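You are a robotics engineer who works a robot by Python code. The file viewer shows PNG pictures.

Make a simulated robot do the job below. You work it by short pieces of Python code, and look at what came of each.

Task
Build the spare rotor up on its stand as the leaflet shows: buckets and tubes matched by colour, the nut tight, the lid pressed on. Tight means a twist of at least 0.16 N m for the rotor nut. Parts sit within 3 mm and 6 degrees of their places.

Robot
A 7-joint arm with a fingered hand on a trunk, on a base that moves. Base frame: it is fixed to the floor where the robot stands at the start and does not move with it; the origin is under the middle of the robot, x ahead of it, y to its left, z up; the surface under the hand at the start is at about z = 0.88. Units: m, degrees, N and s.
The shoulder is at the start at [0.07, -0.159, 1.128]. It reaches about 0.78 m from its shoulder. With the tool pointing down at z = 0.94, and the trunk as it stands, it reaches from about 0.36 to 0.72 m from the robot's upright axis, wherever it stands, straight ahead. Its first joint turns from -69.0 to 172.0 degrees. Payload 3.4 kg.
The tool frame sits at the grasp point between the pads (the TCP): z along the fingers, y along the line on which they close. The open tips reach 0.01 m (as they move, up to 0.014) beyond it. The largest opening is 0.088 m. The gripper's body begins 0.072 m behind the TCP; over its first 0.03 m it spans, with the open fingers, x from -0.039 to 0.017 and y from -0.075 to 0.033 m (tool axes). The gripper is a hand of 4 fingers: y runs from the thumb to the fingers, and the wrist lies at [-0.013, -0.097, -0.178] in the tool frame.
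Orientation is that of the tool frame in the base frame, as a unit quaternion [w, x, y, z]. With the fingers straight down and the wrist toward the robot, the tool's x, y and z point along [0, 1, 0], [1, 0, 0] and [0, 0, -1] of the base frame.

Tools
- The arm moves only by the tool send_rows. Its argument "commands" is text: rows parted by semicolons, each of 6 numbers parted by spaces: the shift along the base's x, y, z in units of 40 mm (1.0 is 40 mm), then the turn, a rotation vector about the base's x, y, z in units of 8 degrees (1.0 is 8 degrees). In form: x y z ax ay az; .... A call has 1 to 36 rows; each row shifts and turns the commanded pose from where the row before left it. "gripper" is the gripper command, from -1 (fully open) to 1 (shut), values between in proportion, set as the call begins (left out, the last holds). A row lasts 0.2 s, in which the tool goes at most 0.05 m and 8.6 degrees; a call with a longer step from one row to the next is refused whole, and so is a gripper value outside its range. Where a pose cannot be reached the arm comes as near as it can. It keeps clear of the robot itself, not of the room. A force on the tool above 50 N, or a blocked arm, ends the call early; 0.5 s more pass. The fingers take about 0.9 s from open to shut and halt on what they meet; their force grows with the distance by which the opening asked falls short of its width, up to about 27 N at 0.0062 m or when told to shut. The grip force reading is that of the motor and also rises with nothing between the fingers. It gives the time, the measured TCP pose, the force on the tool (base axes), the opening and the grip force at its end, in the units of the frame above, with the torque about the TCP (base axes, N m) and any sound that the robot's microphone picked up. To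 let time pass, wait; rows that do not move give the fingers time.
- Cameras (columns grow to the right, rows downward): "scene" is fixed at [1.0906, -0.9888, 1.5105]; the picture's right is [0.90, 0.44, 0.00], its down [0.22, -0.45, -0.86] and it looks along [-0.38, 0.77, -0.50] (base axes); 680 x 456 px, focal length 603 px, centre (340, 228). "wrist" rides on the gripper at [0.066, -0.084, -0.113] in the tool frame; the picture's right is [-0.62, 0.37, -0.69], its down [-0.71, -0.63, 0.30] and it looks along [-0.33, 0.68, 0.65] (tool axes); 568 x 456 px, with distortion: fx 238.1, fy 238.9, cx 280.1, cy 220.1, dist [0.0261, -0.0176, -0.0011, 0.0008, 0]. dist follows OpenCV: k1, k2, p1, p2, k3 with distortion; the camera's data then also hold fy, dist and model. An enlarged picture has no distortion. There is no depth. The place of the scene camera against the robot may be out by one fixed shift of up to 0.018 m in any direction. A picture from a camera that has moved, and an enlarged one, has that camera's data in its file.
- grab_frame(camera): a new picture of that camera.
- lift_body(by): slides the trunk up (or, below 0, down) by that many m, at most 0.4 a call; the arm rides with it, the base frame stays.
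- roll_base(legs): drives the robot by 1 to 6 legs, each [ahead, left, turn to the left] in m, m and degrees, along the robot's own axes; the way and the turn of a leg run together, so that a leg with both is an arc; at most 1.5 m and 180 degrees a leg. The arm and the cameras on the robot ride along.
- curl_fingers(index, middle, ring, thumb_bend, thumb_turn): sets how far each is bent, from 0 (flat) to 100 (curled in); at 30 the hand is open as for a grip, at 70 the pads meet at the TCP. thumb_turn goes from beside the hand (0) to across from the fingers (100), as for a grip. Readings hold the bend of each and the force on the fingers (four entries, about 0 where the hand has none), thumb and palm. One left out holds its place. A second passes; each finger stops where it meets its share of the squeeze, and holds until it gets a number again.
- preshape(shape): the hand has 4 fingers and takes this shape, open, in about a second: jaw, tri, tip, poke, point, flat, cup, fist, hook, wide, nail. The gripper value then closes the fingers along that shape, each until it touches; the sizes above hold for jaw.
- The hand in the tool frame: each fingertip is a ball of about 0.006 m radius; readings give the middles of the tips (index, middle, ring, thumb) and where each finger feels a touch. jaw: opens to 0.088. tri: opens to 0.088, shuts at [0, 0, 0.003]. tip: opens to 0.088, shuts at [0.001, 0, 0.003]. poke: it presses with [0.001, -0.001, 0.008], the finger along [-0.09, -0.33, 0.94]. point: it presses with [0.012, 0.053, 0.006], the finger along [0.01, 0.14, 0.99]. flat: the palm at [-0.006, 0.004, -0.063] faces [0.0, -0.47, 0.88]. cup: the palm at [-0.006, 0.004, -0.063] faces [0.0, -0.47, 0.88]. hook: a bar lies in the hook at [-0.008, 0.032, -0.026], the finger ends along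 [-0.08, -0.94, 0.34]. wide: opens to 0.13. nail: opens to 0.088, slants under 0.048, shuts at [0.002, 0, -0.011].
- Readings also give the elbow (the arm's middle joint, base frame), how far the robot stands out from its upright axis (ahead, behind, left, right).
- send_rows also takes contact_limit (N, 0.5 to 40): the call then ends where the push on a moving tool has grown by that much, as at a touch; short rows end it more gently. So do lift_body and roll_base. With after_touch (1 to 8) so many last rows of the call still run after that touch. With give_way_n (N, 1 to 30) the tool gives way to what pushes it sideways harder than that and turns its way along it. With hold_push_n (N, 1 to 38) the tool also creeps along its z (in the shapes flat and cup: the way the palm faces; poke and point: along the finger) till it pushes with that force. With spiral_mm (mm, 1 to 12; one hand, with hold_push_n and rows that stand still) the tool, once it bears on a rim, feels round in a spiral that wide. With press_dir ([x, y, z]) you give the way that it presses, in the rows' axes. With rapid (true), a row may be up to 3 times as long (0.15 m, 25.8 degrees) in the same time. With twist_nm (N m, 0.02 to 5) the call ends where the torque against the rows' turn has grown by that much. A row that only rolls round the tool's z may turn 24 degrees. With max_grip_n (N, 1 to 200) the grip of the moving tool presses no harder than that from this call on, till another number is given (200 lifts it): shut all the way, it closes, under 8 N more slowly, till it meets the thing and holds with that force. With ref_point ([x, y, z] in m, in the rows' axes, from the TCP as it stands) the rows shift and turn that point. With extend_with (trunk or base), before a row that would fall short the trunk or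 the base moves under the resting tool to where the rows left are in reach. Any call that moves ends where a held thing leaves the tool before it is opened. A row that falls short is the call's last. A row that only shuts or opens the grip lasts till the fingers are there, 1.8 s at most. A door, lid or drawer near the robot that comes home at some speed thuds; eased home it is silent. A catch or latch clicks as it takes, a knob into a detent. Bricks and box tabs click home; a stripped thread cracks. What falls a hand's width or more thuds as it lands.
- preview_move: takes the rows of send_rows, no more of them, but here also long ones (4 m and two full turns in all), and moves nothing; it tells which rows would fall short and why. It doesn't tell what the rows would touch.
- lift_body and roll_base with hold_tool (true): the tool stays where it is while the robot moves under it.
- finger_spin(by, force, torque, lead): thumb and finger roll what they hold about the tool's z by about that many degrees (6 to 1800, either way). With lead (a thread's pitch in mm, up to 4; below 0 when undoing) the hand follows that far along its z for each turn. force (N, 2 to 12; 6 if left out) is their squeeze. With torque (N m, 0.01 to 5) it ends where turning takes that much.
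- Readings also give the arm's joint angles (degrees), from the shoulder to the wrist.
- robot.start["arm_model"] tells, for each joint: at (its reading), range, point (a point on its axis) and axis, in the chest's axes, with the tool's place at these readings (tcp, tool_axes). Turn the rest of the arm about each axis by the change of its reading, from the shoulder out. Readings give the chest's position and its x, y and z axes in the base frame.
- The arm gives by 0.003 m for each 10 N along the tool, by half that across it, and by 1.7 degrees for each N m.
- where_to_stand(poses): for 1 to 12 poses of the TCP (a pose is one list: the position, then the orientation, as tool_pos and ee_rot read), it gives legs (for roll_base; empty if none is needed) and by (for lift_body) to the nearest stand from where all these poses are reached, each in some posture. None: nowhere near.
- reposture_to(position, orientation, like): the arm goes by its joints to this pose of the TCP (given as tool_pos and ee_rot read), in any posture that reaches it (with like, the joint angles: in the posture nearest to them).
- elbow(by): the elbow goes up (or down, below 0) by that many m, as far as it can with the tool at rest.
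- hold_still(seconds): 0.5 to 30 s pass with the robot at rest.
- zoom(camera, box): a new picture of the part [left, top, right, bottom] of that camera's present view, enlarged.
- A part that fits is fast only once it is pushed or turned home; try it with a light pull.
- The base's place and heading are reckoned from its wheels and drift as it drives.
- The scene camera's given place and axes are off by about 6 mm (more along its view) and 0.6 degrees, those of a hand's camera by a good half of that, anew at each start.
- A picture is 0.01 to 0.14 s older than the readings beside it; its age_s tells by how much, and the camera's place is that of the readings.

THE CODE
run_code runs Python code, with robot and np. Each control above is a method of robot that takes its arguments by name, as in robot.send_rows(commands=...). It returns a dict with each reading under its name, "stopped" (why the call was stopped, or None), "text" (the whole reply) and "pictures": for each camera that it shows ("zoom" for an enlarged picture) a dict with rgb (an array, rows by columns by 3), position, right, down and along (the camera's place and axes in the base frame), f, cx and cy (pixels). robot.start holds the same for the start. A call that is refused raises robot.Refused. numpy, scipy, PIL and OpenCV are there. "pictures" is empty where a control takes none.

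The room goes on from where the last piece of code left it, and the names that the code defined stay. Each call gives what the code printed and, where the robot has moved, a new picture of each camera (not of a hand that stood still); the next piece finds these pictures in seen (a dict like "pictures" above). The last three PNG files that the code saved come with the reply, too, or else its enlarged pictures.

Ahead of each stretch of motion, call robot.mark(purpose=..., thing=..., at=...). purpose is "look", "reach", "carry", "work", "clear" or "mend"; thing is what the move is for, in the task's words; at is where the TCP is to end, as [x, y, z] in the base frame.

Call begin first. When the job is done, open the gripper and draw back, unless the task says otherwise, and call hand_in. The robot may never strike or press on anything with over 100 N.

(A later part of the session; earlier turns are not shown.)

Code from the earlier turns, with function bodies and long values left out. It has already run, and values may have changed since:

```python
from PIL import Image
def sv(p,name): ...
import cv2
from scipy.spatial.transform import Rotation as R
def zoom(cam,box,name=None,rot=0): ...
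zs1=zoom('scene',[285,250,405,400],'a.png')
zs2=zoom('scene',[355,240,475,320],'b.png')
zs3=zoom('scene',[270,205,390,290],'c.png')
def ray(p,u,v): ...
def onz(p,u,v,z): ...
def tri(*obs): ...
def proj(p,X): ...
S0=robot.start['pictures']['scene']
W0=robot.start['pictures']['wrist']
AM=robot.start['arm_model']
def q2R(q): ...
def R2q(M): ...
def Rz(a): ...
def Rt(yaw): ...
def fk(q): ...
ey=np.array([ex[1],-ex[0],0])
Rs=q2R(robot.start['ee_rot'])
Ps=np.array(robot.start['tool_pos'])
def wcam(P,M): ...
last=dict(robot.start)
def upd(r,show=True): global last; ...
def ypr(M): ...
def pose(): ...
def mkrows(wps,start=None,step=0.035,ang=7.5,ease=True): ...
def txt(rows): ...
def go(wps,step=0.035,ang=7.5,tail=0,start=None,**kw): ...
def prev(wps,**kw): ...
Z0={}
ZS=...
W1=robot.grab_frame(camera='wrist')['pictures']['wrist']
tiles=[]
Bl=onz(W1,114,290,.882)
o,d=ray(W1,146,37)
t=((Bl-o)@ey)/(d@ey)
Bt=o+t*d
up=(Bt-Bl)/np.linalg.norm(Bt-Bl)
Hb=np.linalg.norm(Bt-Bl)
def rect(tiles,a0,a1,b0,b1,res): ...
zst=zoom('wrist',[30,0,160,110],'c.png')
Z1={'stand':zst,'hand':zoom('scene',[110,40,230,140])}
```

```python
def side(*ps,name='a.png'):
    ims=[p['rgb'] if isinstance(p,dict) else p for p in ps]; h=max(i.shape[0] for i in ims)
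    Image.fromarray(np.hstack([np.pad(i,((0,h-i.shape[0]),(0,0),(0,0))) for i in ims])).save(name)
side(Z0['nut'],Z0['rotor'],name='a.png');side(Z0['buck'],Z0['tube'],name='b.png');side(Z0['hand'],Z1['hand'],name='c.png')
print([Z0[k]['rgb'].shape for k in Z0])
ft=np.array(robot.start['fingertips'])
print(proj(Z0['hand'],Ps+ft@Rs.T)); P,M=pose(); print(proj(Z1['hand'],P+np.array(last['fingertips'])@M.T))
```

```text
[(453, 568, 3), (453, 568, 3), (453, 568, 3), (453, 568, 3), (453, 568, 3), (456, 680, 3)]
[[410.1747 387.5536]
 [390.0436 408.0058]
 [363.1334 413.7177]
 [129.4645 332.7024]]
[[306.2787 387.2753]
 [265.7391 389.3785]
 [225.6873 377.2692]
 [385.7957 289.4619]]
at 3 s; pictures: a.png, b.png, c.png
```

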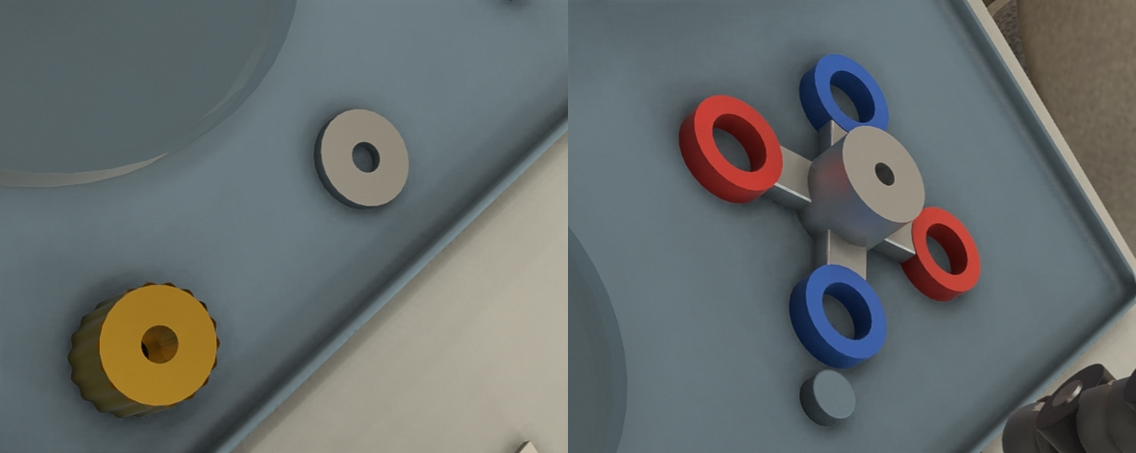

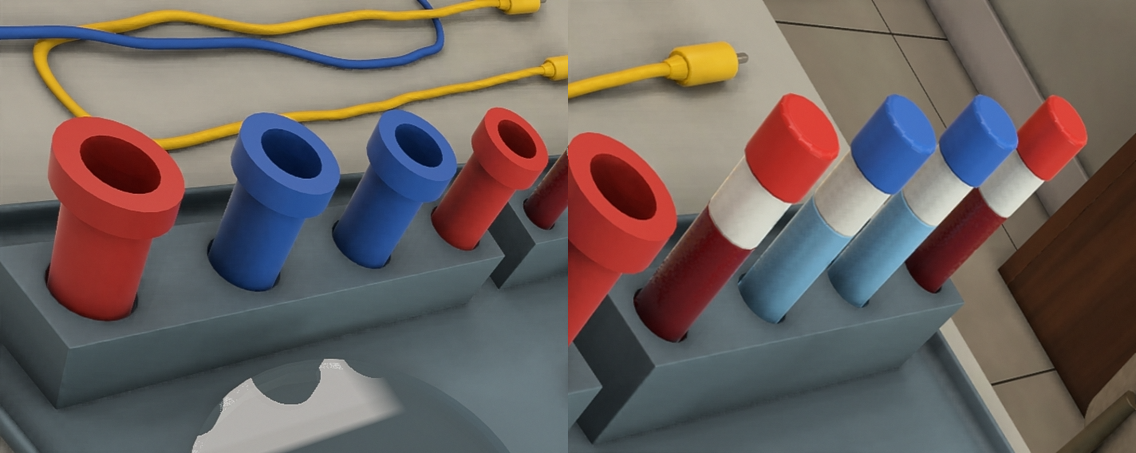

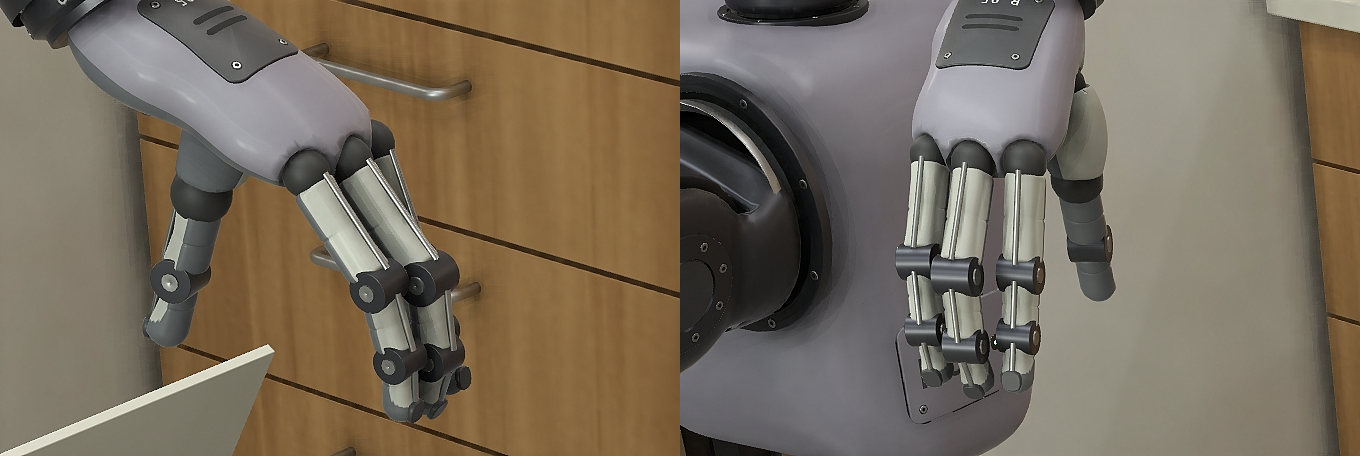

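```python
from scipy.optimize import least_squares
CAL=np.zeros(12)
def fixS(p,c=None):
    c=CAL if c is None else c
    d=dict(p);Q=R.from_rotvec(c[3:6]).as_matrix();d['position']=np.array(p['position'])+c[:3]
    for k in('right','down','along'): d[k]=Q@np.array(p[k])
    return d
def fixW(p,c=None,base=None):
    c=CAL if c is None else c
    d=dict(p);C=np.stack([p['right'],p['down'],p['along']],1);d['position']=np.array(p['position'])+C@c[6:9]
    C=C@R.from_rotvec(c[9:12]).as_matrix()
    d['right'],d['down'],d['along']=C.T
    return d
def isS(p): return np.linalg.norm(np.array(p['position'])-S0['position'])<1e-3
def fx(p,c=None): return fixS(p,c) if isS(p) else fixW(p,c)
OBS={'nut':[(Z0['nut'],160,344),(zs3,133,233)],'washer':[(Z0['nut'],366,156),(zs3,321,339)],
'hub':[(Z0['rotor'],316,174),(zs2,357,153)],'r1':[(Z0['rotor'],168,142),(zs2,323,120)],'r2':[(Z0['rotor'],378,248),(zs2,387,291)],
'b1':[(Z0['rotor'],277,309),(zs2,201,213)],'b2':[(Z0['rotor'],283,94),(zs2,506,194)],'peg':[(Z0['rotor'],264,394),(zs2,94,223)],
'corner':[(Z1['stand'],496,165),(Z0['hand'],271,347)],'knob':[(zs3,413,107),(W0,172,185)],
'k1':[(Z1['stand'],420,87),(ZS['key'],292,249)],'k2':[(Z1['stand'],354,37),(ZS['key'],369,221)]}
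for i,(a,b) in enumerate(zip([(120,164),(292,154),(418,145),(517,138)],[(171,64),(271,96),(376,129),(486,163)])): OBS['B%d'%i]=[(Z0['buck'],)+a,(ZS['buck'],)+b]
for i,(a,b) in enumerate(zip([(244,124),(343,122),(427,121),(498,119)],[(180,48),(284,80),(393,113),(507,148)])): OBS['T%d'%i]=[(Z0['tube'],)+a,(ZS['tube'],)+b]
KN=[]
for X,uv in zip(Ps+ft@Rs.T,[(453,378),(429,400),(401,404),(166,329)]): KN.append((Z0['hand'],X,uv,4))
for X,uv in zip(P+np.array(last['fingertips'])@M.T,[(336,375),(297,379),(257,368),(418,284)]): KN.append((Z1['hand'],X,uv,4))
names=list(OBS)
def res(x):
    c=x[:12];o=[c[:3]/.012,c[3:6]/np.radians(.45),c[6:9]/.0025,c[9:]/np.radians(.25)]
    Xs={n:x[12+3*i:15+3*i] for i,n in enumerate(names)}
    for n in names:
        for p,u,v in OBS[n]: o.append((proj(fx(p,c),Xs[n])-(u,v))/(1.5 if n not in('k1','k2','corner') else 3))
    for p,X,uv,s in KN: o.append((proj(fx(p,c),X)-uv)/s)
    for g in (['B0','B1','B2','B3'],['T0','T1','T2','T3'],['r1','r2','b1','b2']):
        z=np.array([Xs[n][2] for n in g]);o.append((z-z.mean())/.0003)
    return np.concatenate(o)
x0=np.r_[np.zeros(12),np.concatenate([tri(*OBS[n])[0] for n in names])]
s=least_squares(res,x0);CAL=s.x[:12].copy();print(s.cost,CAL[:3],np.degrees(CAL[3:6]),CAL[6:9],np.degrees(CAL[9:]))
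PT={n:s.x[12+3*i:15+3*i] for i,n in enumerate(names)}
for n in names: print(n,PT[n],[np.round(proj(fx(p),PT[n])-(u,v),1) for p,u,v in OBS[n]])
```

```text
8.342383800561327 [-0.003  -0.0012 -0.0131] [0.2842 0.5254 0.4016] [ 0.0012 -0.0006  0.0015] [0.1555 0.0777 0.1825]
nut [ 0.5703 -0.1709  0.9019] [array([ 0. , -0.3]), array([-0.4,  0.1])]
washer [ 0.6524 -0.1853  0.8902] [array([-0. ,  0.5]), array([ 0.5, -0.2])]
hub [ 0.812  -0.1449  0.9158] [array([-0.2,  0.6]), array([ 0.4, -0.4])]
r1 [ 0.7858 -0.1034  0.8963] [array([ 1. , -1.1]), array([-0.9, -0.2])]
r2 [ 0.837  -0.1844  0.8966] [array([-1. , -0.4]), array([-0.2,  1.3])]
b1 [ 0.7712 -0.1696  0.8964] [array([0. , 0.7]), array([ 0.5, -0.5])]
b2 [ 0.8525 -0.1183  0.8964] [array([0.1, 0. ]), array([ 0. , -0.1])]
peg [ 0.7419 -0.1854  0.8934] [array([-0. ,  0.2]), array([ 0.1, -0.1])]
corner [ 0.5872 -0.2698  1.1471] [array([0.4, 0.4]), array([ 1.2, -0.4])]
knob [ 0.6339 -0.078   0.9212] [array([-0.3,  0.2]), array([ 0.2, -1.1])]
k1 [ 0.7718 -0.3862  0.9976] [array([-0.2, -0.2]), array([-0.2,  0.1])]
k2 [ 0.7838 -0.3699  0.9988] [array([-0.1, -0.2]), array([-0.2,  0.1])]
B0 [0.6007 0.026  0.9832] [array([ 0.3, -0.4]), array([-0.6, -0.2])]
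B1 [0.6496 0.0159 0.9832] [array([ 0.1, -0. ]), array([-0.1, -0.1])]
B2 [0.6983 0.0065 0.9832] [array([-0.1,  0.3]), array([ 0.2, -0.4])]
B3 [ 0.7472 -0.0031  0.9833] [array([-0.8,  0.8]), array([0.6, 0. ])]
T0 [ 0.8012 -0.0139  1.003 ] [array([-0.6,  0.3]), array([0.4, 0.6])]
T1 [ 0.8469 -0.0226  1.0029] [array([ 0., -0.]), array([-0. ,  0.1])]
T2 [ 0.8929 -0.0317  1.0028] [array([ 0.4, -0.5]), array([-0.4,  0.3])]
T3 [ 0.9388 -0.0405  1.0028] [array([ 0.6, -0.4]), array([-0.3, -0.2])]
at 3 s; pictures: none, as the robot has not moved
```

```python
def depth(p,X): return (np.array(X)-p['position'])@p['along']
def mm(p,X,px): return round(px*depth(p,X)/p['f']*1000,1)
def zat(p,u,v,xy):
    o,d=ray(p,u,v);t=((np.array(xy[:2])-o[:2])@d[:2])/(d[:2]@d[:2]);return o+t*d
def circ(C,r,n=60,M=np.eye(3)):
    a=np.linspace(0,2*np.pi,n);return np.array(C)+(np.stack([np.cos(a),np.sin(a),0*a],1)*r)@M.T
def over(p,curves,sc=1,col=(0,255,0)):
    im=p['rgb'].copy()
    if sc!=1: im=cv2.resize(im,None,fx=sc,fy=sc,interpolation=cv2.INTER_CUBIC)
    for c in curves:
        uv=np.atleast_2d(proj(p,c))*sc+(sc-1)/2
        if len(uv)==1: cv2.circle(im,tuple(np.round(uv[0]).astype(int)),2,col,-1)
        else: cv2.polylines(im,[np.round(uv*16).astype(np.int32)],False,col,1,cv2.LINE_AA,4)
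    return im
k=fx(ZS['key'])
zk=.998
cs=[onz(k,u,v,zk) for u,v in[(292,249),(320,273),(397,244),(369,221)]];print(np.array(cs))
KC=np.mean(cs,0);print('key centre',KC,'long',cs[2]-cs[1],cs[3]-cs[0],'short',cs[1]-cs[0])
print('key heading',np.degrees(np.arctan2(*((cs[2]-cs[1]+cs[3]-cs[0])[1::-1]))),np.degrees(np.arctan2(*((cs[1]-cs[0]+cs[2]-cs[3])[1::-1])))+90)
print('stud top',zat(k,342,55,KC),'shoulder',zat(k,345,297,KC),'stud d',mm(k,KC,35),'col d',mm(k,KC,135))
print('rotor red heading',np.degrees(np.arctan2(*(PT['r1']-PT['r2'])[1::-1])),np.degrees(np.arctan2(*(PT['b2']-PT['b1'])[1::-1])),np.linalg.norm(PT['r1']-PT['r2'])/2,np.linalg.norm(PT['b1']-PT['b2'])/2)
z2=fx(zs2);z3=fx(zs3)
print('hub d',mm(z2,PT['hub'],124),mm(z2,PT['hub'],29),'ring',mm(z2,PT['b1'],116),mm(z2,PT['b1'],72))
print('nut',mm(z3,PT['nut'],80),mm(z3,PT['nut'],25),'washer',mm(z3,PT['washer'],82),mm(z3,PT['washer'],27),'knob',mm(z3,PT['knob'],77),'lid',mm(z3,PT['knob'],376))
b=fx(ZS['buck']);print('bucket',mm(b,PT['B2'],72),mm(b,PT['B2'],53),mm(b,PT['B2'],43))
t=fx(ZS['tube']);print('tube',mm(t,PT['T2'],50),mm(t,PT['T2'],42))
def dz(X,z): return np.r_[X[:2],z]
side(over(z3,[circ(PT['nut'],.014),circ(dz(PT['nut'],.884),.014),circ(PT['washer'],.014),circ(dz(PT['washer'],.886),.014),circ(dz(PT['knob'],.921),.0135),circ(dz(PT['knob'],.898),.0135),circ(dz(PT['knob'],.898),.066),circ(dz(PT['knob'],.885),.066)],2),name='a.png')
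side(over(z2,[circ(PT['hub'],.019),circ(dz(PT['hub'],.886),.019)]+[circ(PT[n],r) for n in('r1','r2','b1','b2') for r in(.0175,.011)]+[circ(dz(PT['r2'],.886),.0175)],2),name='b.png')
side(over(b,[circ(PT['B3'],.0145),circ(dz(PT['B3'],.971),.0145),circ(dz(PT['B3'],.927),.0105)]),over(t,[circ(PT['T2'],.009),circ(dz(PT['T2'],.983),.009),circ(dz(PT['T2'],.927),.0075)]),name='c.png')
```

```text
[[ 0.7721 -0.3867  0.998 ]
 [ 0.7822 -0.3921  0.998 ]
 [ 0.7932 -0.3741  0.998 ]
 [ 0.7834 -0.3688  0.998 ]]
key centre [ 0.7827 -0.3804  0.998 ] long [0.0111 0.018  0.    ] [0.0112 0.0179 0.    ] short [ 0.0101 -0.0054  0.    ]
key heading 58.13266259062641 61.67617603540434
stud top [ 0.7824 -0.3806  1.0514] shoulder [ 0.7827 -0.3804  0.9834] stud d 8.2 col d 31.5
rotor red heading 122.31217027638277 32.241656443761805 0.047894049179796956 0.048058588529557016
hub d 38.2 8.9 ring 35.9 22.3
nut 28.0 8.8 washer 27.8 9.1 knob 27.9 lid 136.0
bucket 27.8 20.5 16.6
tube 19.4 16.3
at 3 s; pictures: a.png, b.png, c.png
```

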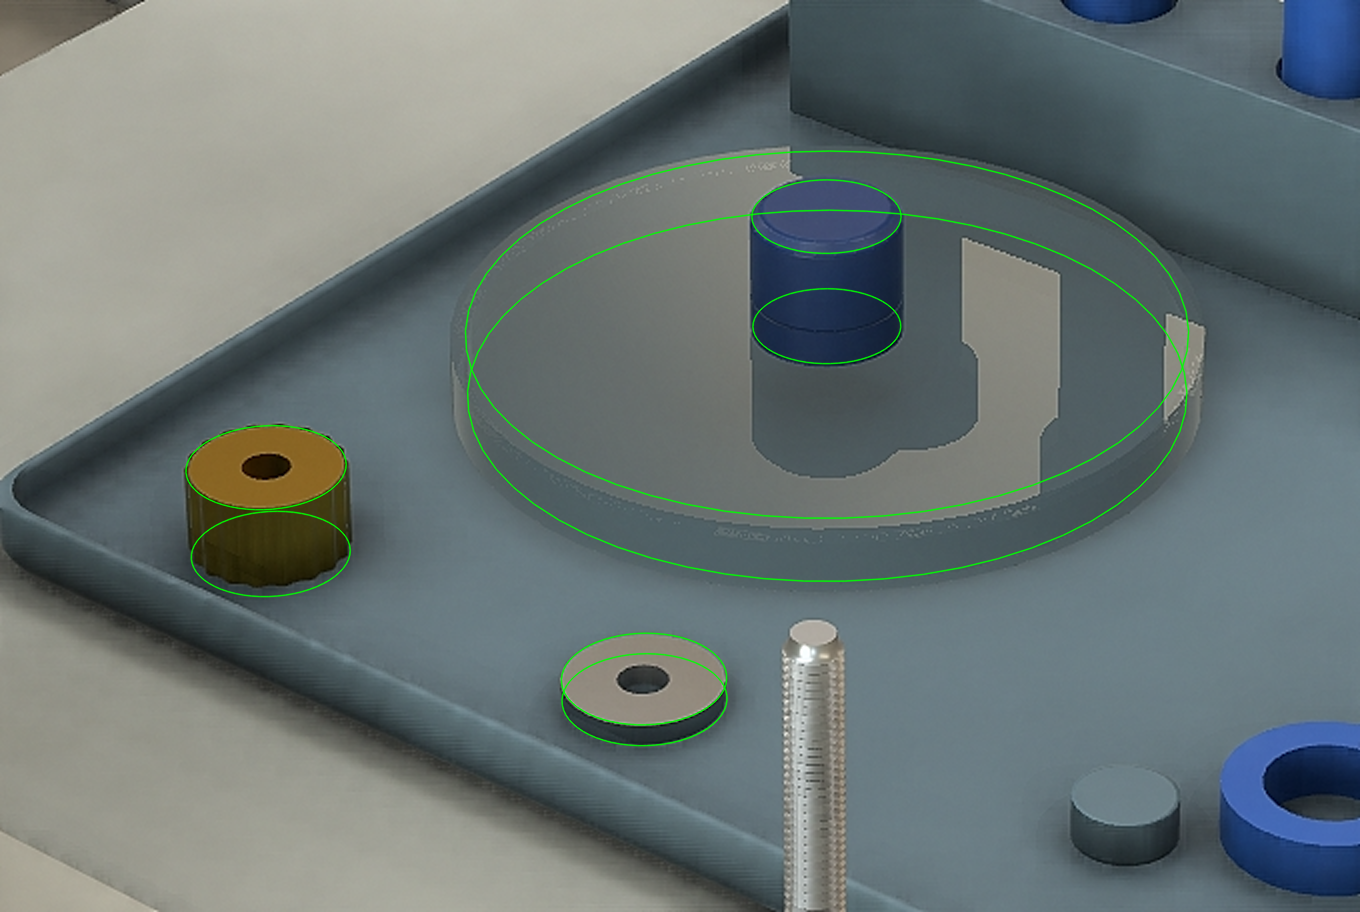

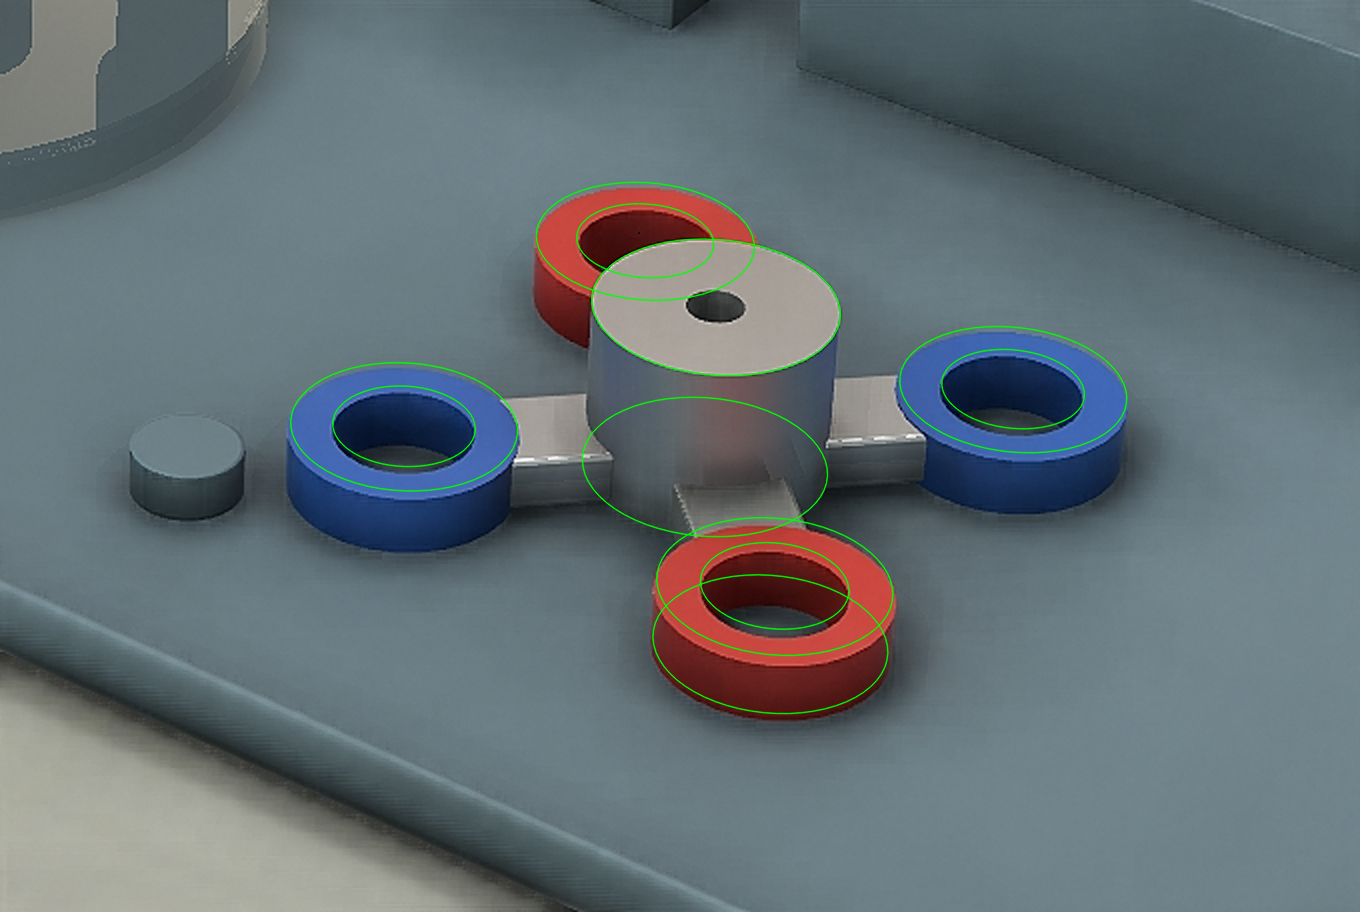

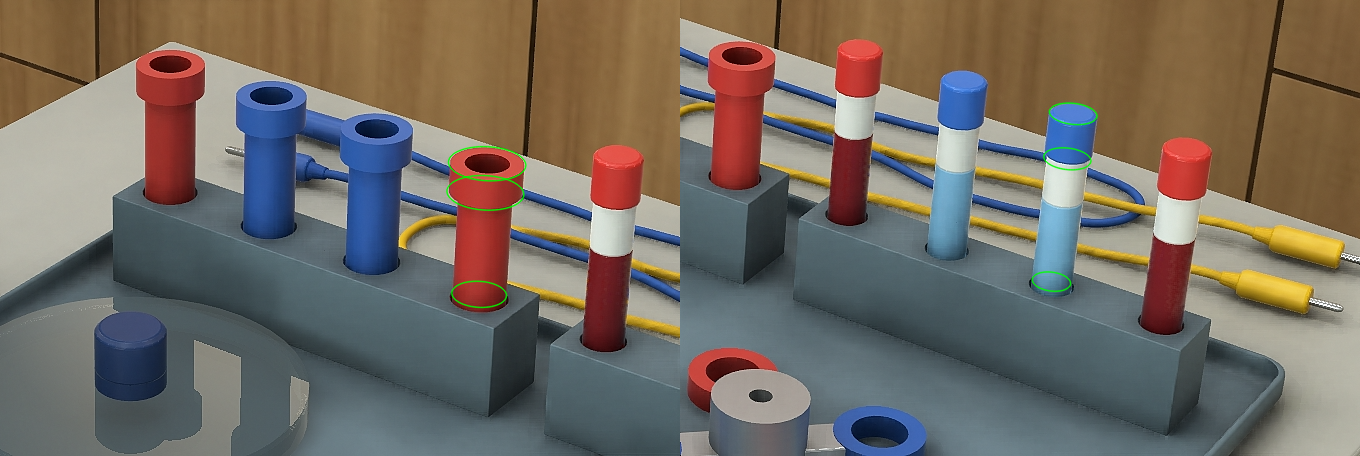

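```python
import time
JP=np.array(AM['point']);JA=np.array(AM['axis']);JA/=np.linalg.norm(JA,axis=1)[:,None];J0=np.array(AM['at']);JR=np.array(AM['range'])
TCP0=np.array(AM['tcp']);TAX=np.array(AM['tool_axes']).T
def rod(a,th):
    K=np.array([[0,-a[2],a[1]],[a[2],0,-a[0]],[-a[1],a[0],0]]);return np.eye(3)+np.sin(th)*K+(1-np.cos(th))*K@K
def fkj(q):
    M=np.eye(3);t=np.zeros(3);pts=[];ax=[]
    for i in range(7):
        pts.append(M@JP[i]+t);ax.append(M@JA[i]);Ri=rod(JA[i],np.radians(q[i]-J0[i]));t=t+M@(JP[i]-Ri@JP[i]);M=M@Ri
    p=M@TCP0+t;pts=np.array(pts);ax=np.array(ax)
    return p,M@TAX,pts,np.vstack([np.cross(ax,p-pts).T,ax.T])
Sh=JP[1];L1=np.linalg.norm(JP[3]-Sh);L2=np.linalg.norm(JP[5]-JP[3]);WT=TAX.T@(JP[5]-TCP0);print(L1,L2,WT)
def ang_about(a,u,v):
    u=u-a*(a@u);v=v-a*(a@v);return np.degrees(np.arctan2(a@np.cross(u,v),u@v))
def two(a1,a2,p,q):
    # R(a1,t1)R(a2,t2)p=q
    c=a1@a2;al=(c*(a2@p)-a1@q)/(c*c-1);be=(c*(a1@q)-a2@p)/(c*c-1);n=np.cross(a1,a2)
    g2=(p@p-al*al-be*be-2*al*be*c)/(n@n)
    g=np.sqrt(max(g2,0));return [(ang_about(a1,z,q),ang_about(a2,p,z)) for z in(al*a1+be*a2+g*n,al*a1+be*a2-g*n)]
def wrap(q,i):
    m=JR[i].mean();return (q-m+180)%360-180+m
U0=(JP[3]-Sh)/L1;F0=(JP[5]-JP[3])/L2;E0=np.degrees(np.arccos(U0@F0))
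def ik_all(p,M,sw=np.arange(-180,180,10)):
    W=p+M@WT;d=np.linalg.norm(W-Sh)
    if d>L1+L2-.002: return []
    n=(W-Sh)/d;x=(d*d+L1*L1-L2*L2)/(2*d);r=np.sqrt(L1*L1-x*x);upv=np.array([0,0,1.])-n*n[2];upv/=np.linalg.norm(upv);rt=np.cross(n,upv);out=[]
    for s_ in sw:
        E=Sh+n*x+r*(np.cos(np.radians(s_))*upv+np.sin(np.radians(s_))*rt);U=(E-Sh)/L1;F=(W-E)/L2
        t4=np.degrees(np.arccos(U@F))-E0
        for t1,t2 in two(JA[0],JA[1],U0,U):
            R12=rod(JA[0],np.radians(t1))@rod(JA[1],np.radians(t2));R4=rod(JA[3],np.radians(t4))
            t3=ang_about(JA[2],R4@F0,R12.T@F);R14=R12@rod(JA[2],np.radians(t3))@R4
            Rw=R14.T@M@TAX.T
            for t5,t6 in two(JA[4],JA[5],JA[6],Rw@JA[6]):
                R56=rod(JA[4],np.radians(t5))@rod(JA[5],np.radians(t6));v=np.cross(JA[6],[0,1,0.3]);t7=ang_about(JA[6],v,R56.T@Rw@v)
                q=np.array([wrap(J0[i]+t,i) for i,t in enumerate((t1,t2,t3,t4,t5,t6,t7))])
                mg=np.minimum(q-JR[:,0],JR[:,1]-q).min()
                if mg>0: out.append((s_,q,mg,E,W))
    return out
BT=PT['corner'].copy();upb=(BT-Bl)/np.linalg.norm(BT-Bl);Hb=np.linalg.norm(BT-Bl)
def dboard(X):
    X=np.atleast_2d(X)-Bl;a=np.clip(X@ey,0,.45);b=np.clip(X@upb,0,Hb);return np.linalg.norm(X-a[:,None]*ey-b[:,None]*upb,axis=1).min()
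def solve(base,P,M,sw=np.arange(-180,180,10)):
    x,y,h,z=base;Q=Rz(h);o=np.array([x,y,z]);res=[]
    for s_,q,mg,E,W in ik_all(Q.T@(np.array(P)-o),Q.T@M,sw):
        S_,E,W=[Q@v+o for v in(Sh,E,W)];tt=np.linspace(0,1,12)[:,None]
        cl=min(dboard(S_+(E-S_)*tt)-.05,dboard(E+(W-E)*tt)-.042,dboard(W+(np.array(P)-W)*tt*.6)-.045)
        res.append((s_,q,mg,cl,E))
    return res
for s_,q,mg,cl,E in solve((0.002,-.002,0,1.1283),Ps,Rs): print(s_,q.round(),round(mg),round(cl,3),E)
print('sign',tri((fx(W1),193,43),(fx(S0),277,428)))
```

```text
0.281226599026479 0.2936428442853665 [-0.0126 -0.0969 -0.1778]
-30 [161. -17. -23. 107.  57. -34. -52.] 6 0.093 [ 0.1769 -0.0578  1.3689]
-30 [ 161.  -17.  -23.  107. -123.   34.  129.] 6 0.093 [ 0.1769 -0.0578  1.3689]
-20 [163. -10. -16. 107.  43. -28. -41.] 7 0.093 [ 0.1694 -0.0911  1.3834]
-20 [ 163.  -10.  -16.  107. -137.   28.  139.] 7 0.093 [ 0.1694 -0.0911  1.3834]
-10 [165.  -3.  -9. 107.  24. -23. -26.] 5 0.093 [ 0.164  -0.1267  1.3923]
-10 [ 165.   -3.   -9.  107. -156.   23.  154.] 5 0.093 [ 0.164  -0.1267  1.3923]
0 [166.   5.  -3. 107.  -1. -21.  -5.] 4 0.093 [ 0.161  -0.1636  1.3953]
10 [166.  13.   3. 107. -26. -23.  16.] 4 0.093 [ 0.1605 -0.2006  1.3923]
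10 [ 166.   13.    3.  107.  154.   23. -164.] 4 0.093 [ 0.1605 -0.2006  1.3923]
20 [165.  20.   9. 107. -45. -28.  31.] 5 0.093 [ 0.1624 -0.2366  1.3834]
20 [ 165.   20.    9.  107.  135.   28. -149.] 5 0.093 [ 0.1624 -0.2366  1.3834]
30 [163.  28.  16. 107. -59. -34.  40.] 7 0.093 [ 0.1667 -0.2704  1.3689]
30 [ 163.   28.   16.  107.  121.   34. -140.] 7 0.093 [ 0.1667 -0.2704  1.3689]
40 [160.  35.  23. 107. -69. -41.  46.] 10 0.093 [ 0.1733 -0.3012  1.3492]
40 [ 160.   35.   23.  107.  111.   41. -134.] 10 0.093 [ 0.1733 -0.3012  1.3492]
50 [156.  41.  32. 107. -76. -48.  50.] 14 0.093 [ 0.1819 -0.3279  1.3249]
50 [ 156.   41.   32.  107.  104.   48. -130.] 14 0.093 [ 0.1819 -0.3279  1.3249]
60 [150.  47.  42. 107. -82. -56.  51.] 20 0.093 [ 0.1924 -0.3497  1.2967]
60 [ 150.   47.   42.  107.   98.   56. -129.] 20 0.093 [ 0.1924 -0.3497  1.2967]
60 [ -42.  141. -131.  107.  -91.  -55.   65.] 6 0.093 [ 0.1924 -0.3497  1.2967]
60 [ -42.  141. -131.  107.   89.   55. -115.] 6 0.093 [ 0.1924 -0.3497  1.2967]
70 [142.  52.  54. 107. -88. -64.  52.] 28 0.093 [ 0.2043 -0.366   1.2656]
70 [ 142.   52.   54.  107.   92.   64. -128.] 28 0.093 [ 0.2043 -0.366   1.2656]
70 [ -50.  137. -118.  107.  -96.  -65.   65.] 10 0.093 [ 0.2043 -0.366   1.2656]
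70 [ -50.  137. -118.  107.   84.   65. -115.] 10 0.093 [ 0.2043 -0.366   1.2656]
80 [132.  55.  68. 107. -93. -72.  52.] 37 0.093 [ 0.2174 -0.3762  1.2324]
80 [ 132.   55.   68.  107.   87.   72. -128.] 37 0.093 [ 0.2174 -0.3762  1.2324]
80 [ -61.  133. -103.  107. -101.  -74.   63.] 5 0.093 [ 0.2174 -0.3762  1.2324]
80 [ -61.  133. -103.  107.   79.   74. -117.] 5 0.093 [ 0.2174 -0.3762  1.2324]
90 [120.  56.  83. 107. -97. -79.  52.] 36 0.093 [ 0.2311 -0.3801  1.1981]
90 [ 120.   56.   83.  107.   83.   79. -128.] 36 0.093 [ 0.2311 -0.3801  1.1981]
100 [ 108.   55.  100.  107. -102.  -87.   51.] 28 0.093 [ 0.2452 -0.3776  1.1639]
100 [ 108.   55.  100.  107.   78.   87. -129.] 28 0.093 [ 0.2452 -0.3776  1.1639]
110 [  97.   52.  115.  107. -107.  -95.   50.] 20 0.093 [ 0.2592 -0.3686  1.1307]
110 [  97.   52.  115.  107.   73.   95. -130.] 20 0.093 [ 0.2592 -0.3686  1.1307]
120 [  87.   48.  129.  107. -113. -103.   48.] 12 0.093 [ 0.2727 -0.3535  1.0995]
120 [  87.   48.  129.  107.   67.  103. -132.] 12 0.093 [ 0.2727 -0.3535  1.0995]
130 [  80.   42.  140.  107. -119. -111.   44.] 4 0.093 [ 0.2851 -0.3328  1.0714]
130 [  80.   42.  140.  107.   61.  111. -136.] 4 0.093 [ 0.2851 -0.3328  1.0714]
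sign (array([ 0.8047, -0.5673,  0.9396]), [0.0149, 0.0149])
at 3 s; pictures: none, as the robot has not moved
```

```python
EA=np.array([np.cos(np.radians(-12.3)),np.sin(np.radians(-12.3))]);EB=np.array([-EA[1],EA[0]])
ST=KC.copy()
def ringxy(h): return ST[:2]+.048*np.array([np.cos(np.radians(h)),np.sin(np.radians(h))])
KEY=[('rotP',dz(PT['hub'],.91),[20,0,-15]),('rotS',dz(ST,1.005),[-43,-60,-78]),('wash',dz(PT['washer'],.9),[-20,-40,-60]),('nut',dz(PT['nut'],.895),[-20,-40,-60]),
('B0',dz(PT['B0'],.975),[-45,-60,-80]),('B3',dz(PT['B3'],.975),[-45,-60,-80]),('T3',dz(PT['T3'],.995),[-30,-45,-60]),('T3up',dz(PT['T3'],1.06),[-30,-45,-60]),
('r59',np.r_[ringxy(59),1.0],[-31,-45]),('r239',np.r_[ringxy(239),1.0],[-31,-45]),('b149',np.r_[ringxy(149),1.0],[-80,-95,25,40]),('b329',np.r_[ringxy(329),1.0],[-80,-95,25,40]),('b329up',np.r_[ringxy(329),1.13],[-80,-95,25,40])]
def support(h):
    t=np.radians(h+12.3);return (0.225-.11)*(abs(np.cos(t))+abs(np.sin(t)))+.11
def evalbase(base,verbose=False):
    out=[]
    for n,P,ys in KEY:
        best=(-99,None)
        for y in ys:
            W=np.array(P)+Rt(y)@WT;S_=Rz(base[2])@Sh+np.array([base[0],base[1],base[3]]);d=np.linalg.norm(W-S_)
            for s_,q,mg,cl,E in solve(base,P,Rt(y),np.arange(-120,121,20)):
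                if q[1]>85 or q[5]<0: continue
                sc=min(mg/15,cl/.04,(L1+L2-d)/.025)
                if sc>best[0]: best=(sc,y,s_,q.round(),round(cl,3),round(d,3))
        out.append(best[0])
        if verbose: print(n,best)
    return np.array(out)
t0=time.time()
for h in (-12,15,35,50,65,78):
    for b in (-.05,.03,.11,.19):
        a=.418-.03-support(h);xy=a*EA+b*EB
        print(h,b,xy,np.round(evalbase((xy[0],xy[1],h,1.19)),1))
print(time.time()-t0)
```

```text
-12 -0.05 [ 0.148  -0.0834] [  0.8   1.1   1.4   1.7   0.3 -99.  -99.  -99.    0.9   0.9   1.  -99.
 -99. ]
-12 0.03 [ 0.1651 -0.0053] [  1.3   1.1   1.7   1.7   1.1   0.9 -99.  -99.    1.    0.9   1.1 -99.
 -99. ]
-12 0.11 [0.1821 0.0729] [  1.9   1.    2.2   1.3   1.8   1.8 -99.  -99.    1.1   0.8   1.2 -99.
 -99. ]
-12 0.19 [0.1991 0.151 ] [  2.5   0.6   2.5   1.2   2.    2.7 -99.  -99.    0.6   0.3   1.3 -99.
 -99. ]
15 -0.05 [ 0.1096 -0.0751] [  2.1   1.3   2.2   1.6   1.9   2.  -99.  -99.    1.3   1.1   1.3 -99.
 -99. ]
15 0.03 [0.1266 0.0031] [  2.6   1.3   2.3   1.1   2.4   2.7 -99.  -99.    1.3   1.    1.7 -99.
 -99. ]
15 0.11 [0.1437 0.0813] [  3.    1.2   2.1   0.8   2.1   3.  -99.  -99.    1.4   0.8   1.9 -99.
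 -99. ]
15 0.19 [0.1607 0.1594] [  3.3   0.7   2.2   1.    1.3   2.8 -99.  -99.    0.9   0.3   1.5 -99.
 -99. ]
35 -0.05 [ 0.1022 -0.0735] [  2.6   1.6   2.1   1.    2.4   3.  -99.  -99.    1.5   1.2   1.8   0.4
 -99. ]
35 0.03 [0.1192 0.0047] [  3.4   1.6   1.8   0.6   2.2   2.8 -99.  -99.    1.6   1.1   2.1 -99.
 -99. ]
35 0.11 [0.1363 0.0829] [  3.5   1.4   1.8   0.6   1.3   2.6   0.4   0.3   1.7   0.9   1.9 -99.
 -99. ]
35 0.19 [0.1533 0.161 ] [  3.8   0.4   2.    1.1   0.7   2.3   0.9   0.8   0.8 -99.    1.1 -99.
 -99. ]
50 -0.05 [ 0.1093 -0.075 ] [  3.5   1.6   1.6   0.5   2.1   2.7 -99.  -99.    1.6   1.2   2.1   0.8
   0.4]
50 0.03 [0.1263 0.0032] [  3.6   1.4   1.5   0.3   1.5   2.4   0.6   0.6   2.    1.    1.7   0.2
 -99. ]
50 0.11 [0.1433 0.0813] [  3.7   1.3   1.6   0.6   0.7   2.2   1.3   1.3   2.    0.7   1.4 -99.
 -99. ]
50 0.19 [0.1604 0.1595] [  3.8 -99.    2.1   1.2   0.3   2.1   1.6   1.5   0.5 -99.    0.9 -99.
 -99. ]
65 -0.05 [ 0.1267 -0.0788] [3.4 1.4 1.3 0.2 1.5 2.3 0.8 0.7 2.1 1.  1.7 1.1 0.6]
65 0.03 [ 0.1437 -0.0006] [  3.4   1.4   1.3   0.2   0.8   2.3   1.7   1.5   2.2   0.5   1.7   0.2
 -99. ]
65 0.11 [0.1607 0.0775] [  3.6   1.    1.6   0.9   0.2   1.9   1.4   1.    1.5   0.3   0.9 -99.
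 -99. ]
65 0.19 [0.1778 0.1557] [  3.3 -99.    2.2   1.4 -99.    1.8   2.1   1.7 -99.  -99.    0.4 -99.
 -99. ]
78 -0.05 [ 0.148  -0.0834] [  3.2   1.4   1.1   0.    1.1   2.6   1.3   0.9   2.2   0.3   1.7   1.1
 -99. ]
78 0.03 [ 0.1651 -0.0053] [  3.2   1.1   1.3   0.4   0.4   2.1   1.6   1.3   1.6   0.6   0.9 -99.
 -99. ]
78 0.11 [0.1821 0.0729] [  3.3   0.3   1.8   1.  -99.    1.7   1.8   1.5   1.1 -99.    1.4 -99.
 -99. ]
78 0.19 [0.1991 0.151 ] [  2.7 -99.    2.5   1.6 -99.    1.7   2.3   1.8 -99.  -99.  -99.  -99.
 -99. ]
32.18763494491577
at 3 s; pictures: none, as the robot has not moved
```

```python
S0c=fx(S0);W0c=fx(W0);W1c=fx(W1)
def ab(X): return np.array([X[:2]@EA,X[:2]@EB,X[2]])
for u,v in [(680,368),(600,336),(560,320),(300,207),(250,194)]: print('cab foot',ab(onz(S0c,u,v,0)))
for u,v in [(680,135),(545,105),(228,40)]: print('counter',ab(onz(S0c,u,v,.9)))
for u,v in [(582,243),(385,456),(342,172)]: print('table',ab(onz(S0c,u,v,.881)))
for u,v in [(213,10),(262,105),(312,190)]: print('far edge',ab(onz(W0c,u,v,.881)))
print('far edge W1',ab(onz(fx(Z1['stand']),270,0,.881)),ab(onz(fx(Z1['stand']),568,135,.881)))
for z in(0,.45,.6,.8): print(z,'chair W0',[ab(onz(W0c,u,v,z))[:2] for u,v in[(282,128),(322,84),(365,178)]],'W1',[ab(onz(W1c,u,v,z))[:2] for u,v in[(128,2),(165,14),(185,35)]])
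zoom('wrist',[90,0,260,110],'a.png')
Image.fromarray(cv2.resize(W0['rgb'][0:230,200:460],None,fx=3,fy=3,interpolation=cv2.INTER_CUBIC)).rotate(60,expand=True).save('b.png')
```

```text
cab foot [1.193  1.2645 0.    ]
cab foot [0.9138 1.2642 0.    ]
cab foot [0.7587 1.264  0.    ]
cab foot [-0.6869  1.3366 -0.    ]
cab foot [-1.0096  1.2791  0.    ]
counter [1.0177 1.0387 0.9   ]
counter [0.6304 1.0589 0.9   ]
counter [-0.8201  1.0643  0.9   ]
table [1.0036 0.3485 0.881 ]
table [ 0.9948 -0.3078  0.881 ]
table [0.4234 0.3182 0.881 ]
far edge [1.0176 0.393  0.881 ]
far edge [0.9915 0.1554 0.881 ]
far edge [ 0.9913 -0.0857  0.881 ]
far edge W1 [ 1.0015 -0.2201  0.881 ] [ 1.0001 -0.3566  0.881 ]
0 chair W0 [array([2.548 , 0.3329]), array([4.1005, 0.7018]), array([ 3.8404, -0.7179])] W1 [array([ 2.2664, -0.8135]), array([ 2.3189, -1.0731]), array([ 2.2009, -1.194 ])]
0.45 chair W0 [array([1.7669, 0.2079]), array([2.7403, 0.4392]), array([ 2.5772, -0.4509])] W1 [array([ 1.6346, -0.5467]), array([ 1.6687, -0.7152]), array([ 1.5921, -0.7936])]
0.6 chair W0 [array([1.5065, 0.1663]), array([2.2869, 0.3517]), array([ 2.1562, -0.3619])] W1 [array([ 1.424 , -0.4577]), array([ 1.4519, -0.5959]), array([ 1.3892, -0.6602])]
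0.8 chair W0 [array([1.1594, 0.1107]), array([1.6823, 0.235 ]), array([ 1.5947, -0.2432])] W1 [array([ 1.1432, -0.3392]), array([ 1.163 , -0.4368]), array([ 1.1186, -0.4822])]
at 3 s; pictures: a.png, b.png
```

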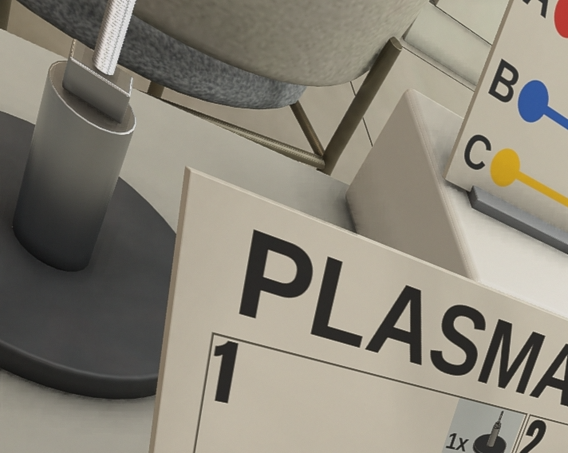

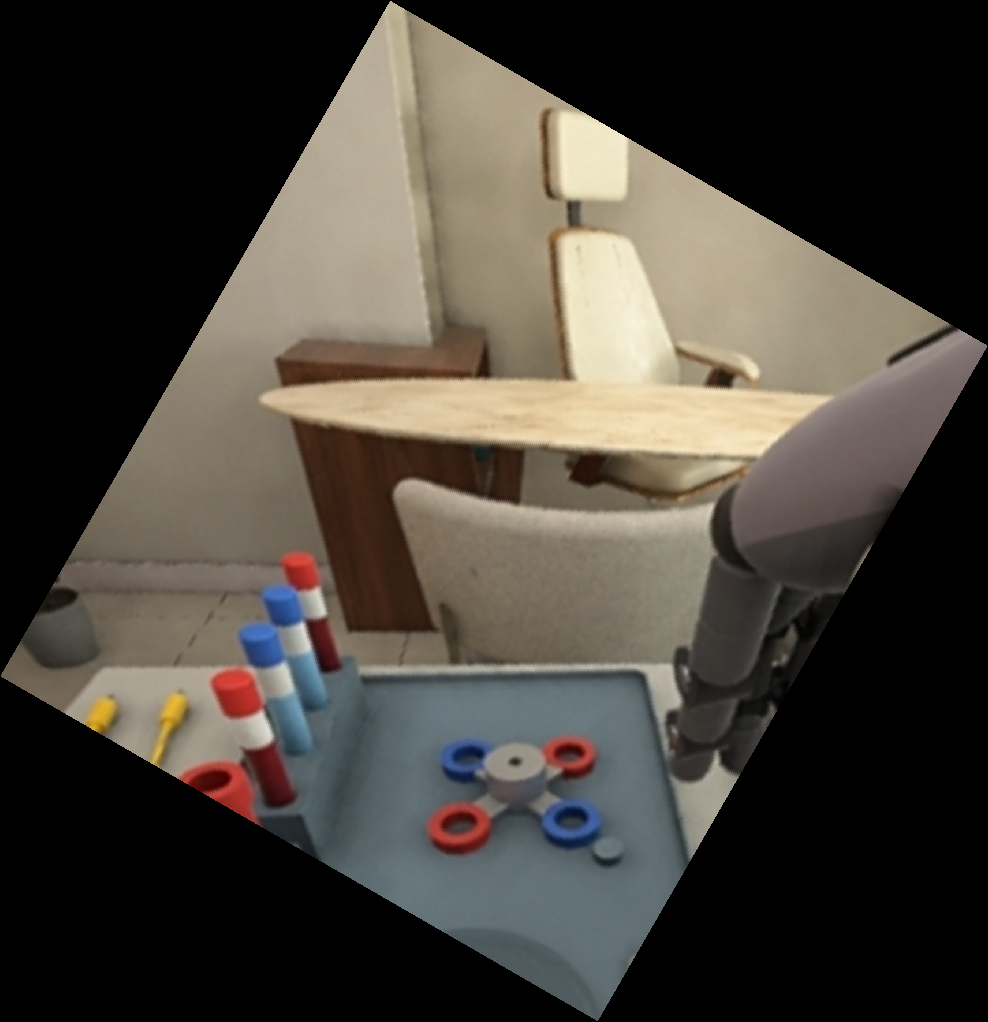

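```python
def simrows(q,rows,base,gain=0.0,qh=None,sub=4,Wt=np.ones(7)):
    q=np.array(q,float);Q=Rz(base[2]);p,M,_,_=fkj(q);out=[]
    for r_ in rows:
        for k_ in range(sub):
            p=p+Q.T@r_[:3]*.04/sub;M=R.from_rotvec(Q.T@np.radians(r_[3:]*8)/sub).as_matrix()@M
            for it in range(3):
                pc,Mc,pts,J=fkj(q);e=np.r_[p-pc,R.from_matrix(M@Mc.T).as_rotvec()]
                w=Wt.copy()
                for _ in range(2):
                    Jp=(w[:,None]*J.T)@np.linalg.inv((J*w)@J.T+1e-5*np.eye(6));dq=np.degrees(Jp@e)
                    if it==0 and gain: dq+=(np.eye(7)-Jp@J)@(gain*(qh-q)*(w>1e-3))
                    bad=((q+dq>JR[:,1])|(q+dq<JR[:,0]))
                    if not bad.any(): break
                    w[bad]=1e-6
                q=np.clip(q+dq,JR[:,0],JR[:,1])
        out.append((q.copy(),np.linalg.norm(fkj(q)[0]-p)))
    return out
rows=mkrows([((0.41,-0.25,1.17),Rt(-70))],start=(Ps,Rs))
print(last['joint angles'],last['chest position'])
for g in(0,.02,.1,.5): print(g,simrows(J0,rows,(0,0,0),g,J0)[-1])
print('mid',simrows(J0,rows,(0,0,0),.02,JR.mean(1))[-1])
for s_,q,mg,cl,E in solve((0.002,-.002,0,last['chest position'][2]),*pose(),sw=np.arange(40,90,5)): 
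    if q[5]>0 and q[1]<90: print(s_,q.round(),E)
```

```text
[163.1, 48.2, 45.2, 111.4, 100.3, 107.6, -70.9] [0.0016, -0.0019, 1.1281]
0 (array([169.9756,  43.1928,  35.7733, 111.8511, 104.5729, 100.8491,
       -72.2961]), np.float64(3.072193187625333e-13))
0.02 (array([169.9442,  43.2245,  35.8197, 111.8511, 104.5477, 100.8856,
       -72.2864]), np.float64(1.8731429760223683e-13))
0.1 (array([169.7487,  43.4206,  36.108 , 111.8511, 104.3916, 101.1114,
       -72.2271]), np.float64(2.9210804468333906e-13))
0.5 (array([169.5578,  43.6094,  36.3884, 111.8511, 104.2408, 101.3298,
       -72.1703]), np.float64(2.523488130387585e-12))
mid (array([161.7437,  49.6245,  47.2144, 111.8508,  99.0881, 108.9236,
       -70.5488]), np.float64(1.9026838120823693e-13))
55 [169.  44.  37. 112. 103. 102. -72.] [ 0.1337 -0.3408  1.3342]
60 [165.  47.  42. 112. 101. 105. -71.] [ 0.1432 -0.3513  1.3211]
65 [161.  50.  48. 112.  99. 109. -70.] [ 0.1533 -0.3603  1.3074]
70 [157.  52.  54. 112.  97. 113. -70.] [ 0.1638 -0.3678  1.2932]
at 3 s; pictures: none, as the robot has not moved
```

```python
KEY=[('rotP',dz(PT['hub'],.91),[-13]),('rotS',dz(ST,1.005),[-76]),('wash',dz(PT['washer'],.9),[-30,-55,-75]),('nut',dz(PT['nut'],.895),[-30,-55,-75]),('nutS',dz(ST,1.025),[-60]),
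('B0',dz(PT['B0'],.975),[-45,-60,-80]),('B3',dz(PT['B3'],.975),[-45,-60,-80]),('T3',dz(PT['T3'],.995),[-45]),('T3up',dz(PT['T3'],1.06),[-45]),
('r59',np.r_[ringxy(59),1.0],[-40]),('r239',np.r_[ringxy(239),1.0],[-76]),('b149',np.r_[ringxy(149),1.0],[-95]),('b329',np.r_[ringxy(329),1.0],[-76]),('b329up',np.r_[ringxy(329),1.13],[-76])]
def evalbase(base,sgn,verbose=False):
    out=[]
    for n,P,ys in KEY:
        best=(-9,None)
        for y in ys:
            W=np.array(P)+Rt(y)@WT;S_=Rz(base[2])@Sh+np.array([base[0],base[1],base[3]]);d=np.linalg.norm(W-S_)
            L=[]
            for s_,q,mg,cl,E in solve(base,P,Rt(y),np.arange(-160,161,20)):
                if q[1]>88 or q[5]*sgn<0: continue
                sc=min(mg/15,cl/.04,(L1+L2-d)/.025);L.append((int(s_),int(mg),int(cl*1000)))
                if sc>best[0]: best=(sc,y,s_,q.round(),round(cl,3),round(d,3))
            if verbose: print('  ',n,y,round(d,3),L)
        out.append(best[0])
    return np.array(out)
np.set_printoptions(linewidth=200)
print([k[0] for k in KEY])
for h in (45,55,65,78):
    for b in (-.02,.04,.10):
        a=.418-.025-support(h);xy=a*EA+b*EB
        for sg in(1,-1): print(h,b,sg,xy,np.round(evalbase((xy[0],xy[1],h,1.2),sg),1))
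```

```text
['rotP', 'rotS', 'wash', 'nut', 'nutS', 'B0', 'B3', 'T3', 'T3up', 'r59', 'r239', 'b149', 'b329', 'b329up']
45 -0.02 1 [ 0.117 -0.046] [ 3.3  1.4  2.   0.8  0.8  2.2  2.8 -9.  -9.   1.8  1.1  2.2  0.9  0.5]
45 -0.02 -1 [ 0.117 -0.046] [ 2.9  2.   2.   0.8  2.   1.6  2.8 -9.  -9.   1.8  1.6  2.2  0.9  0.5]
45 0.04 1 [0.1298 0.0126] [ 3.7  1.   1.8  0.7  0.7  1.5  2.5 -9.  -9.   1.9  0.8  1.8  0.4 -9. ]
45 0.04 -1 [0.1298 0.0126] [ 2.8  2.1  1.8  0.7  2.1  1.4  2.6 -9.  -9.   1.9  1.5  2.4  0.4 -9. ]
45 0.1 1 [0.1426 0.0713] [ 3.7  0.9  1.9  0.7  0.9  0.9  2.4  0.6  0.6  1.9  0.4  1.5 -9.  -9. ]
45 0.1 -1 [0.1426 0.0713] [ 2.9  1.6  1.9  0.7  2.   0.9  2.7  0.6  0.6  1.9  1.4  2.4 -9.  -9. ]
55 -0.02 1 [ 0.1252 -0.0478] [ 3.5  1.2  1.7  0.6  0.8  1.8  2.5 -9.  -9.   1.9  0.7  1.8  1.1  0.7]
55 -0.02 -1 [ 0.1252 -0.0478] [ 2.7  2.2  1.7  0.6  2.1  1.7  2.9 -9.  -9.   1.9  1.6  2.4  1.1  0.7]
55 0.04 1 [0.138  0.0108] [ 3.5  0.9  1.7  0.5  1.1  1.1  2.3  0.7  0.7  2.   0.7  1.5  0.5 -9. ]
55 0.04 -1 [0.138  0.0108] [ 2.6  2.3  1.7  0.5  2.1  1.1  2.6  0.7  0.7  2.   1.5  2.5  0.5 -9. ]
55 0.1 1 [0.1508 0.0695] [ 3.6  0.8  1.8  0.6  1.2  0.6  2.1  1.3  1.3  2.   0.5  1.6 -9.  -9. ]
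55 0.1 -1 [0.1508 0.0695] [ 2.8  1.5  1.8  0.6  1.9  0.6  2.7  1.3  1.3  2.   1.2  2.5 -9.  -9. ]
65 -0.02 1 [ 0.1379 -0.0505] [3.3 0.9 1.5 0.4 1.2 1.3 2.2 0.7 0.7 2.  0.5 1.6 1.2 0.7]
65 -0.02 -1 [ 0.1379 -0.0505] [2.5 2.3 1.5 0.4 2.2 1.3 2.8 0.7 0.7 2.  1.6 2.5 1.2 0.5]
65 0.04 1 [0.1507 0.0081] [ 3.3  0.8  1.5  0.4  1.4  0.7  2.3  1.4  1.4  2.1  0.5  1.8  0.4 -9. ]
65 0.04 -1 [0.1507 0.0081] [ 2.5  2.3  1.5  0.4  2.1  0.7  2.9  1.4  1.4  2.1  1.6  2.5  0.4 -9. ]
65 0.1 1 [0.1635 0.0667] [ 3.6  0.8  1.7  0.7  0.4  0.2  1.9  1.6  1.1  2.   0.6  1.5 -9.  -9. ]
65 0.1 -1 [0.1635 0.0667] [ 2.6  1.3  1.7  0.7  1.7  0.2  2.5  1.9  1.8  2.   0.9  2.4 -9.  -9. ]
78 -0.02 1 [ 0.1593 -0.0552] [3.1 0.8 1.4 0.3 1.1 0.8 2.8 1.5 1.4 2.1 0.6 1.2 1.1 0.1]
78 -0.02 -1 [ 0.1593 -0.0552] [2.3 2.3 1.4 0.3 2.  0.8 2.9 1.6 1.5 2.1 1.5 2.6 1.1 0.1]
78 0.04 1 [0.1721 0.0034] [ 3.3  0.8  1.5  0.4  0.4  0.3  1.9  1.2  0.8  1.8  0.6  1.3  0.2 -9. ]
78 0.04 -1 [0.1721 0.0034] [ 2.4  2.1  1.5  0.4  1.8  0.3  2.4  2.1  2.1  1.9  1.5  2.6  0.2 -9. ]
78 0.1 1 [0.1849 0.062 ] [ 3.3  0.9  1.8  0.9  0.5 -9.   1.7  1.3  0.8  1.6  0.3  1.7 -9.  -9. ]
78 0.1 -1 [0.1849 0.062 ] [ 2.5  0.9  1.8  0.9  1.2 -9.   2.1  2.4  2.4  1.6  0.3  2.  -9.  -9. ]
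at 3 s; pictures: none, as the robot has not moved
```

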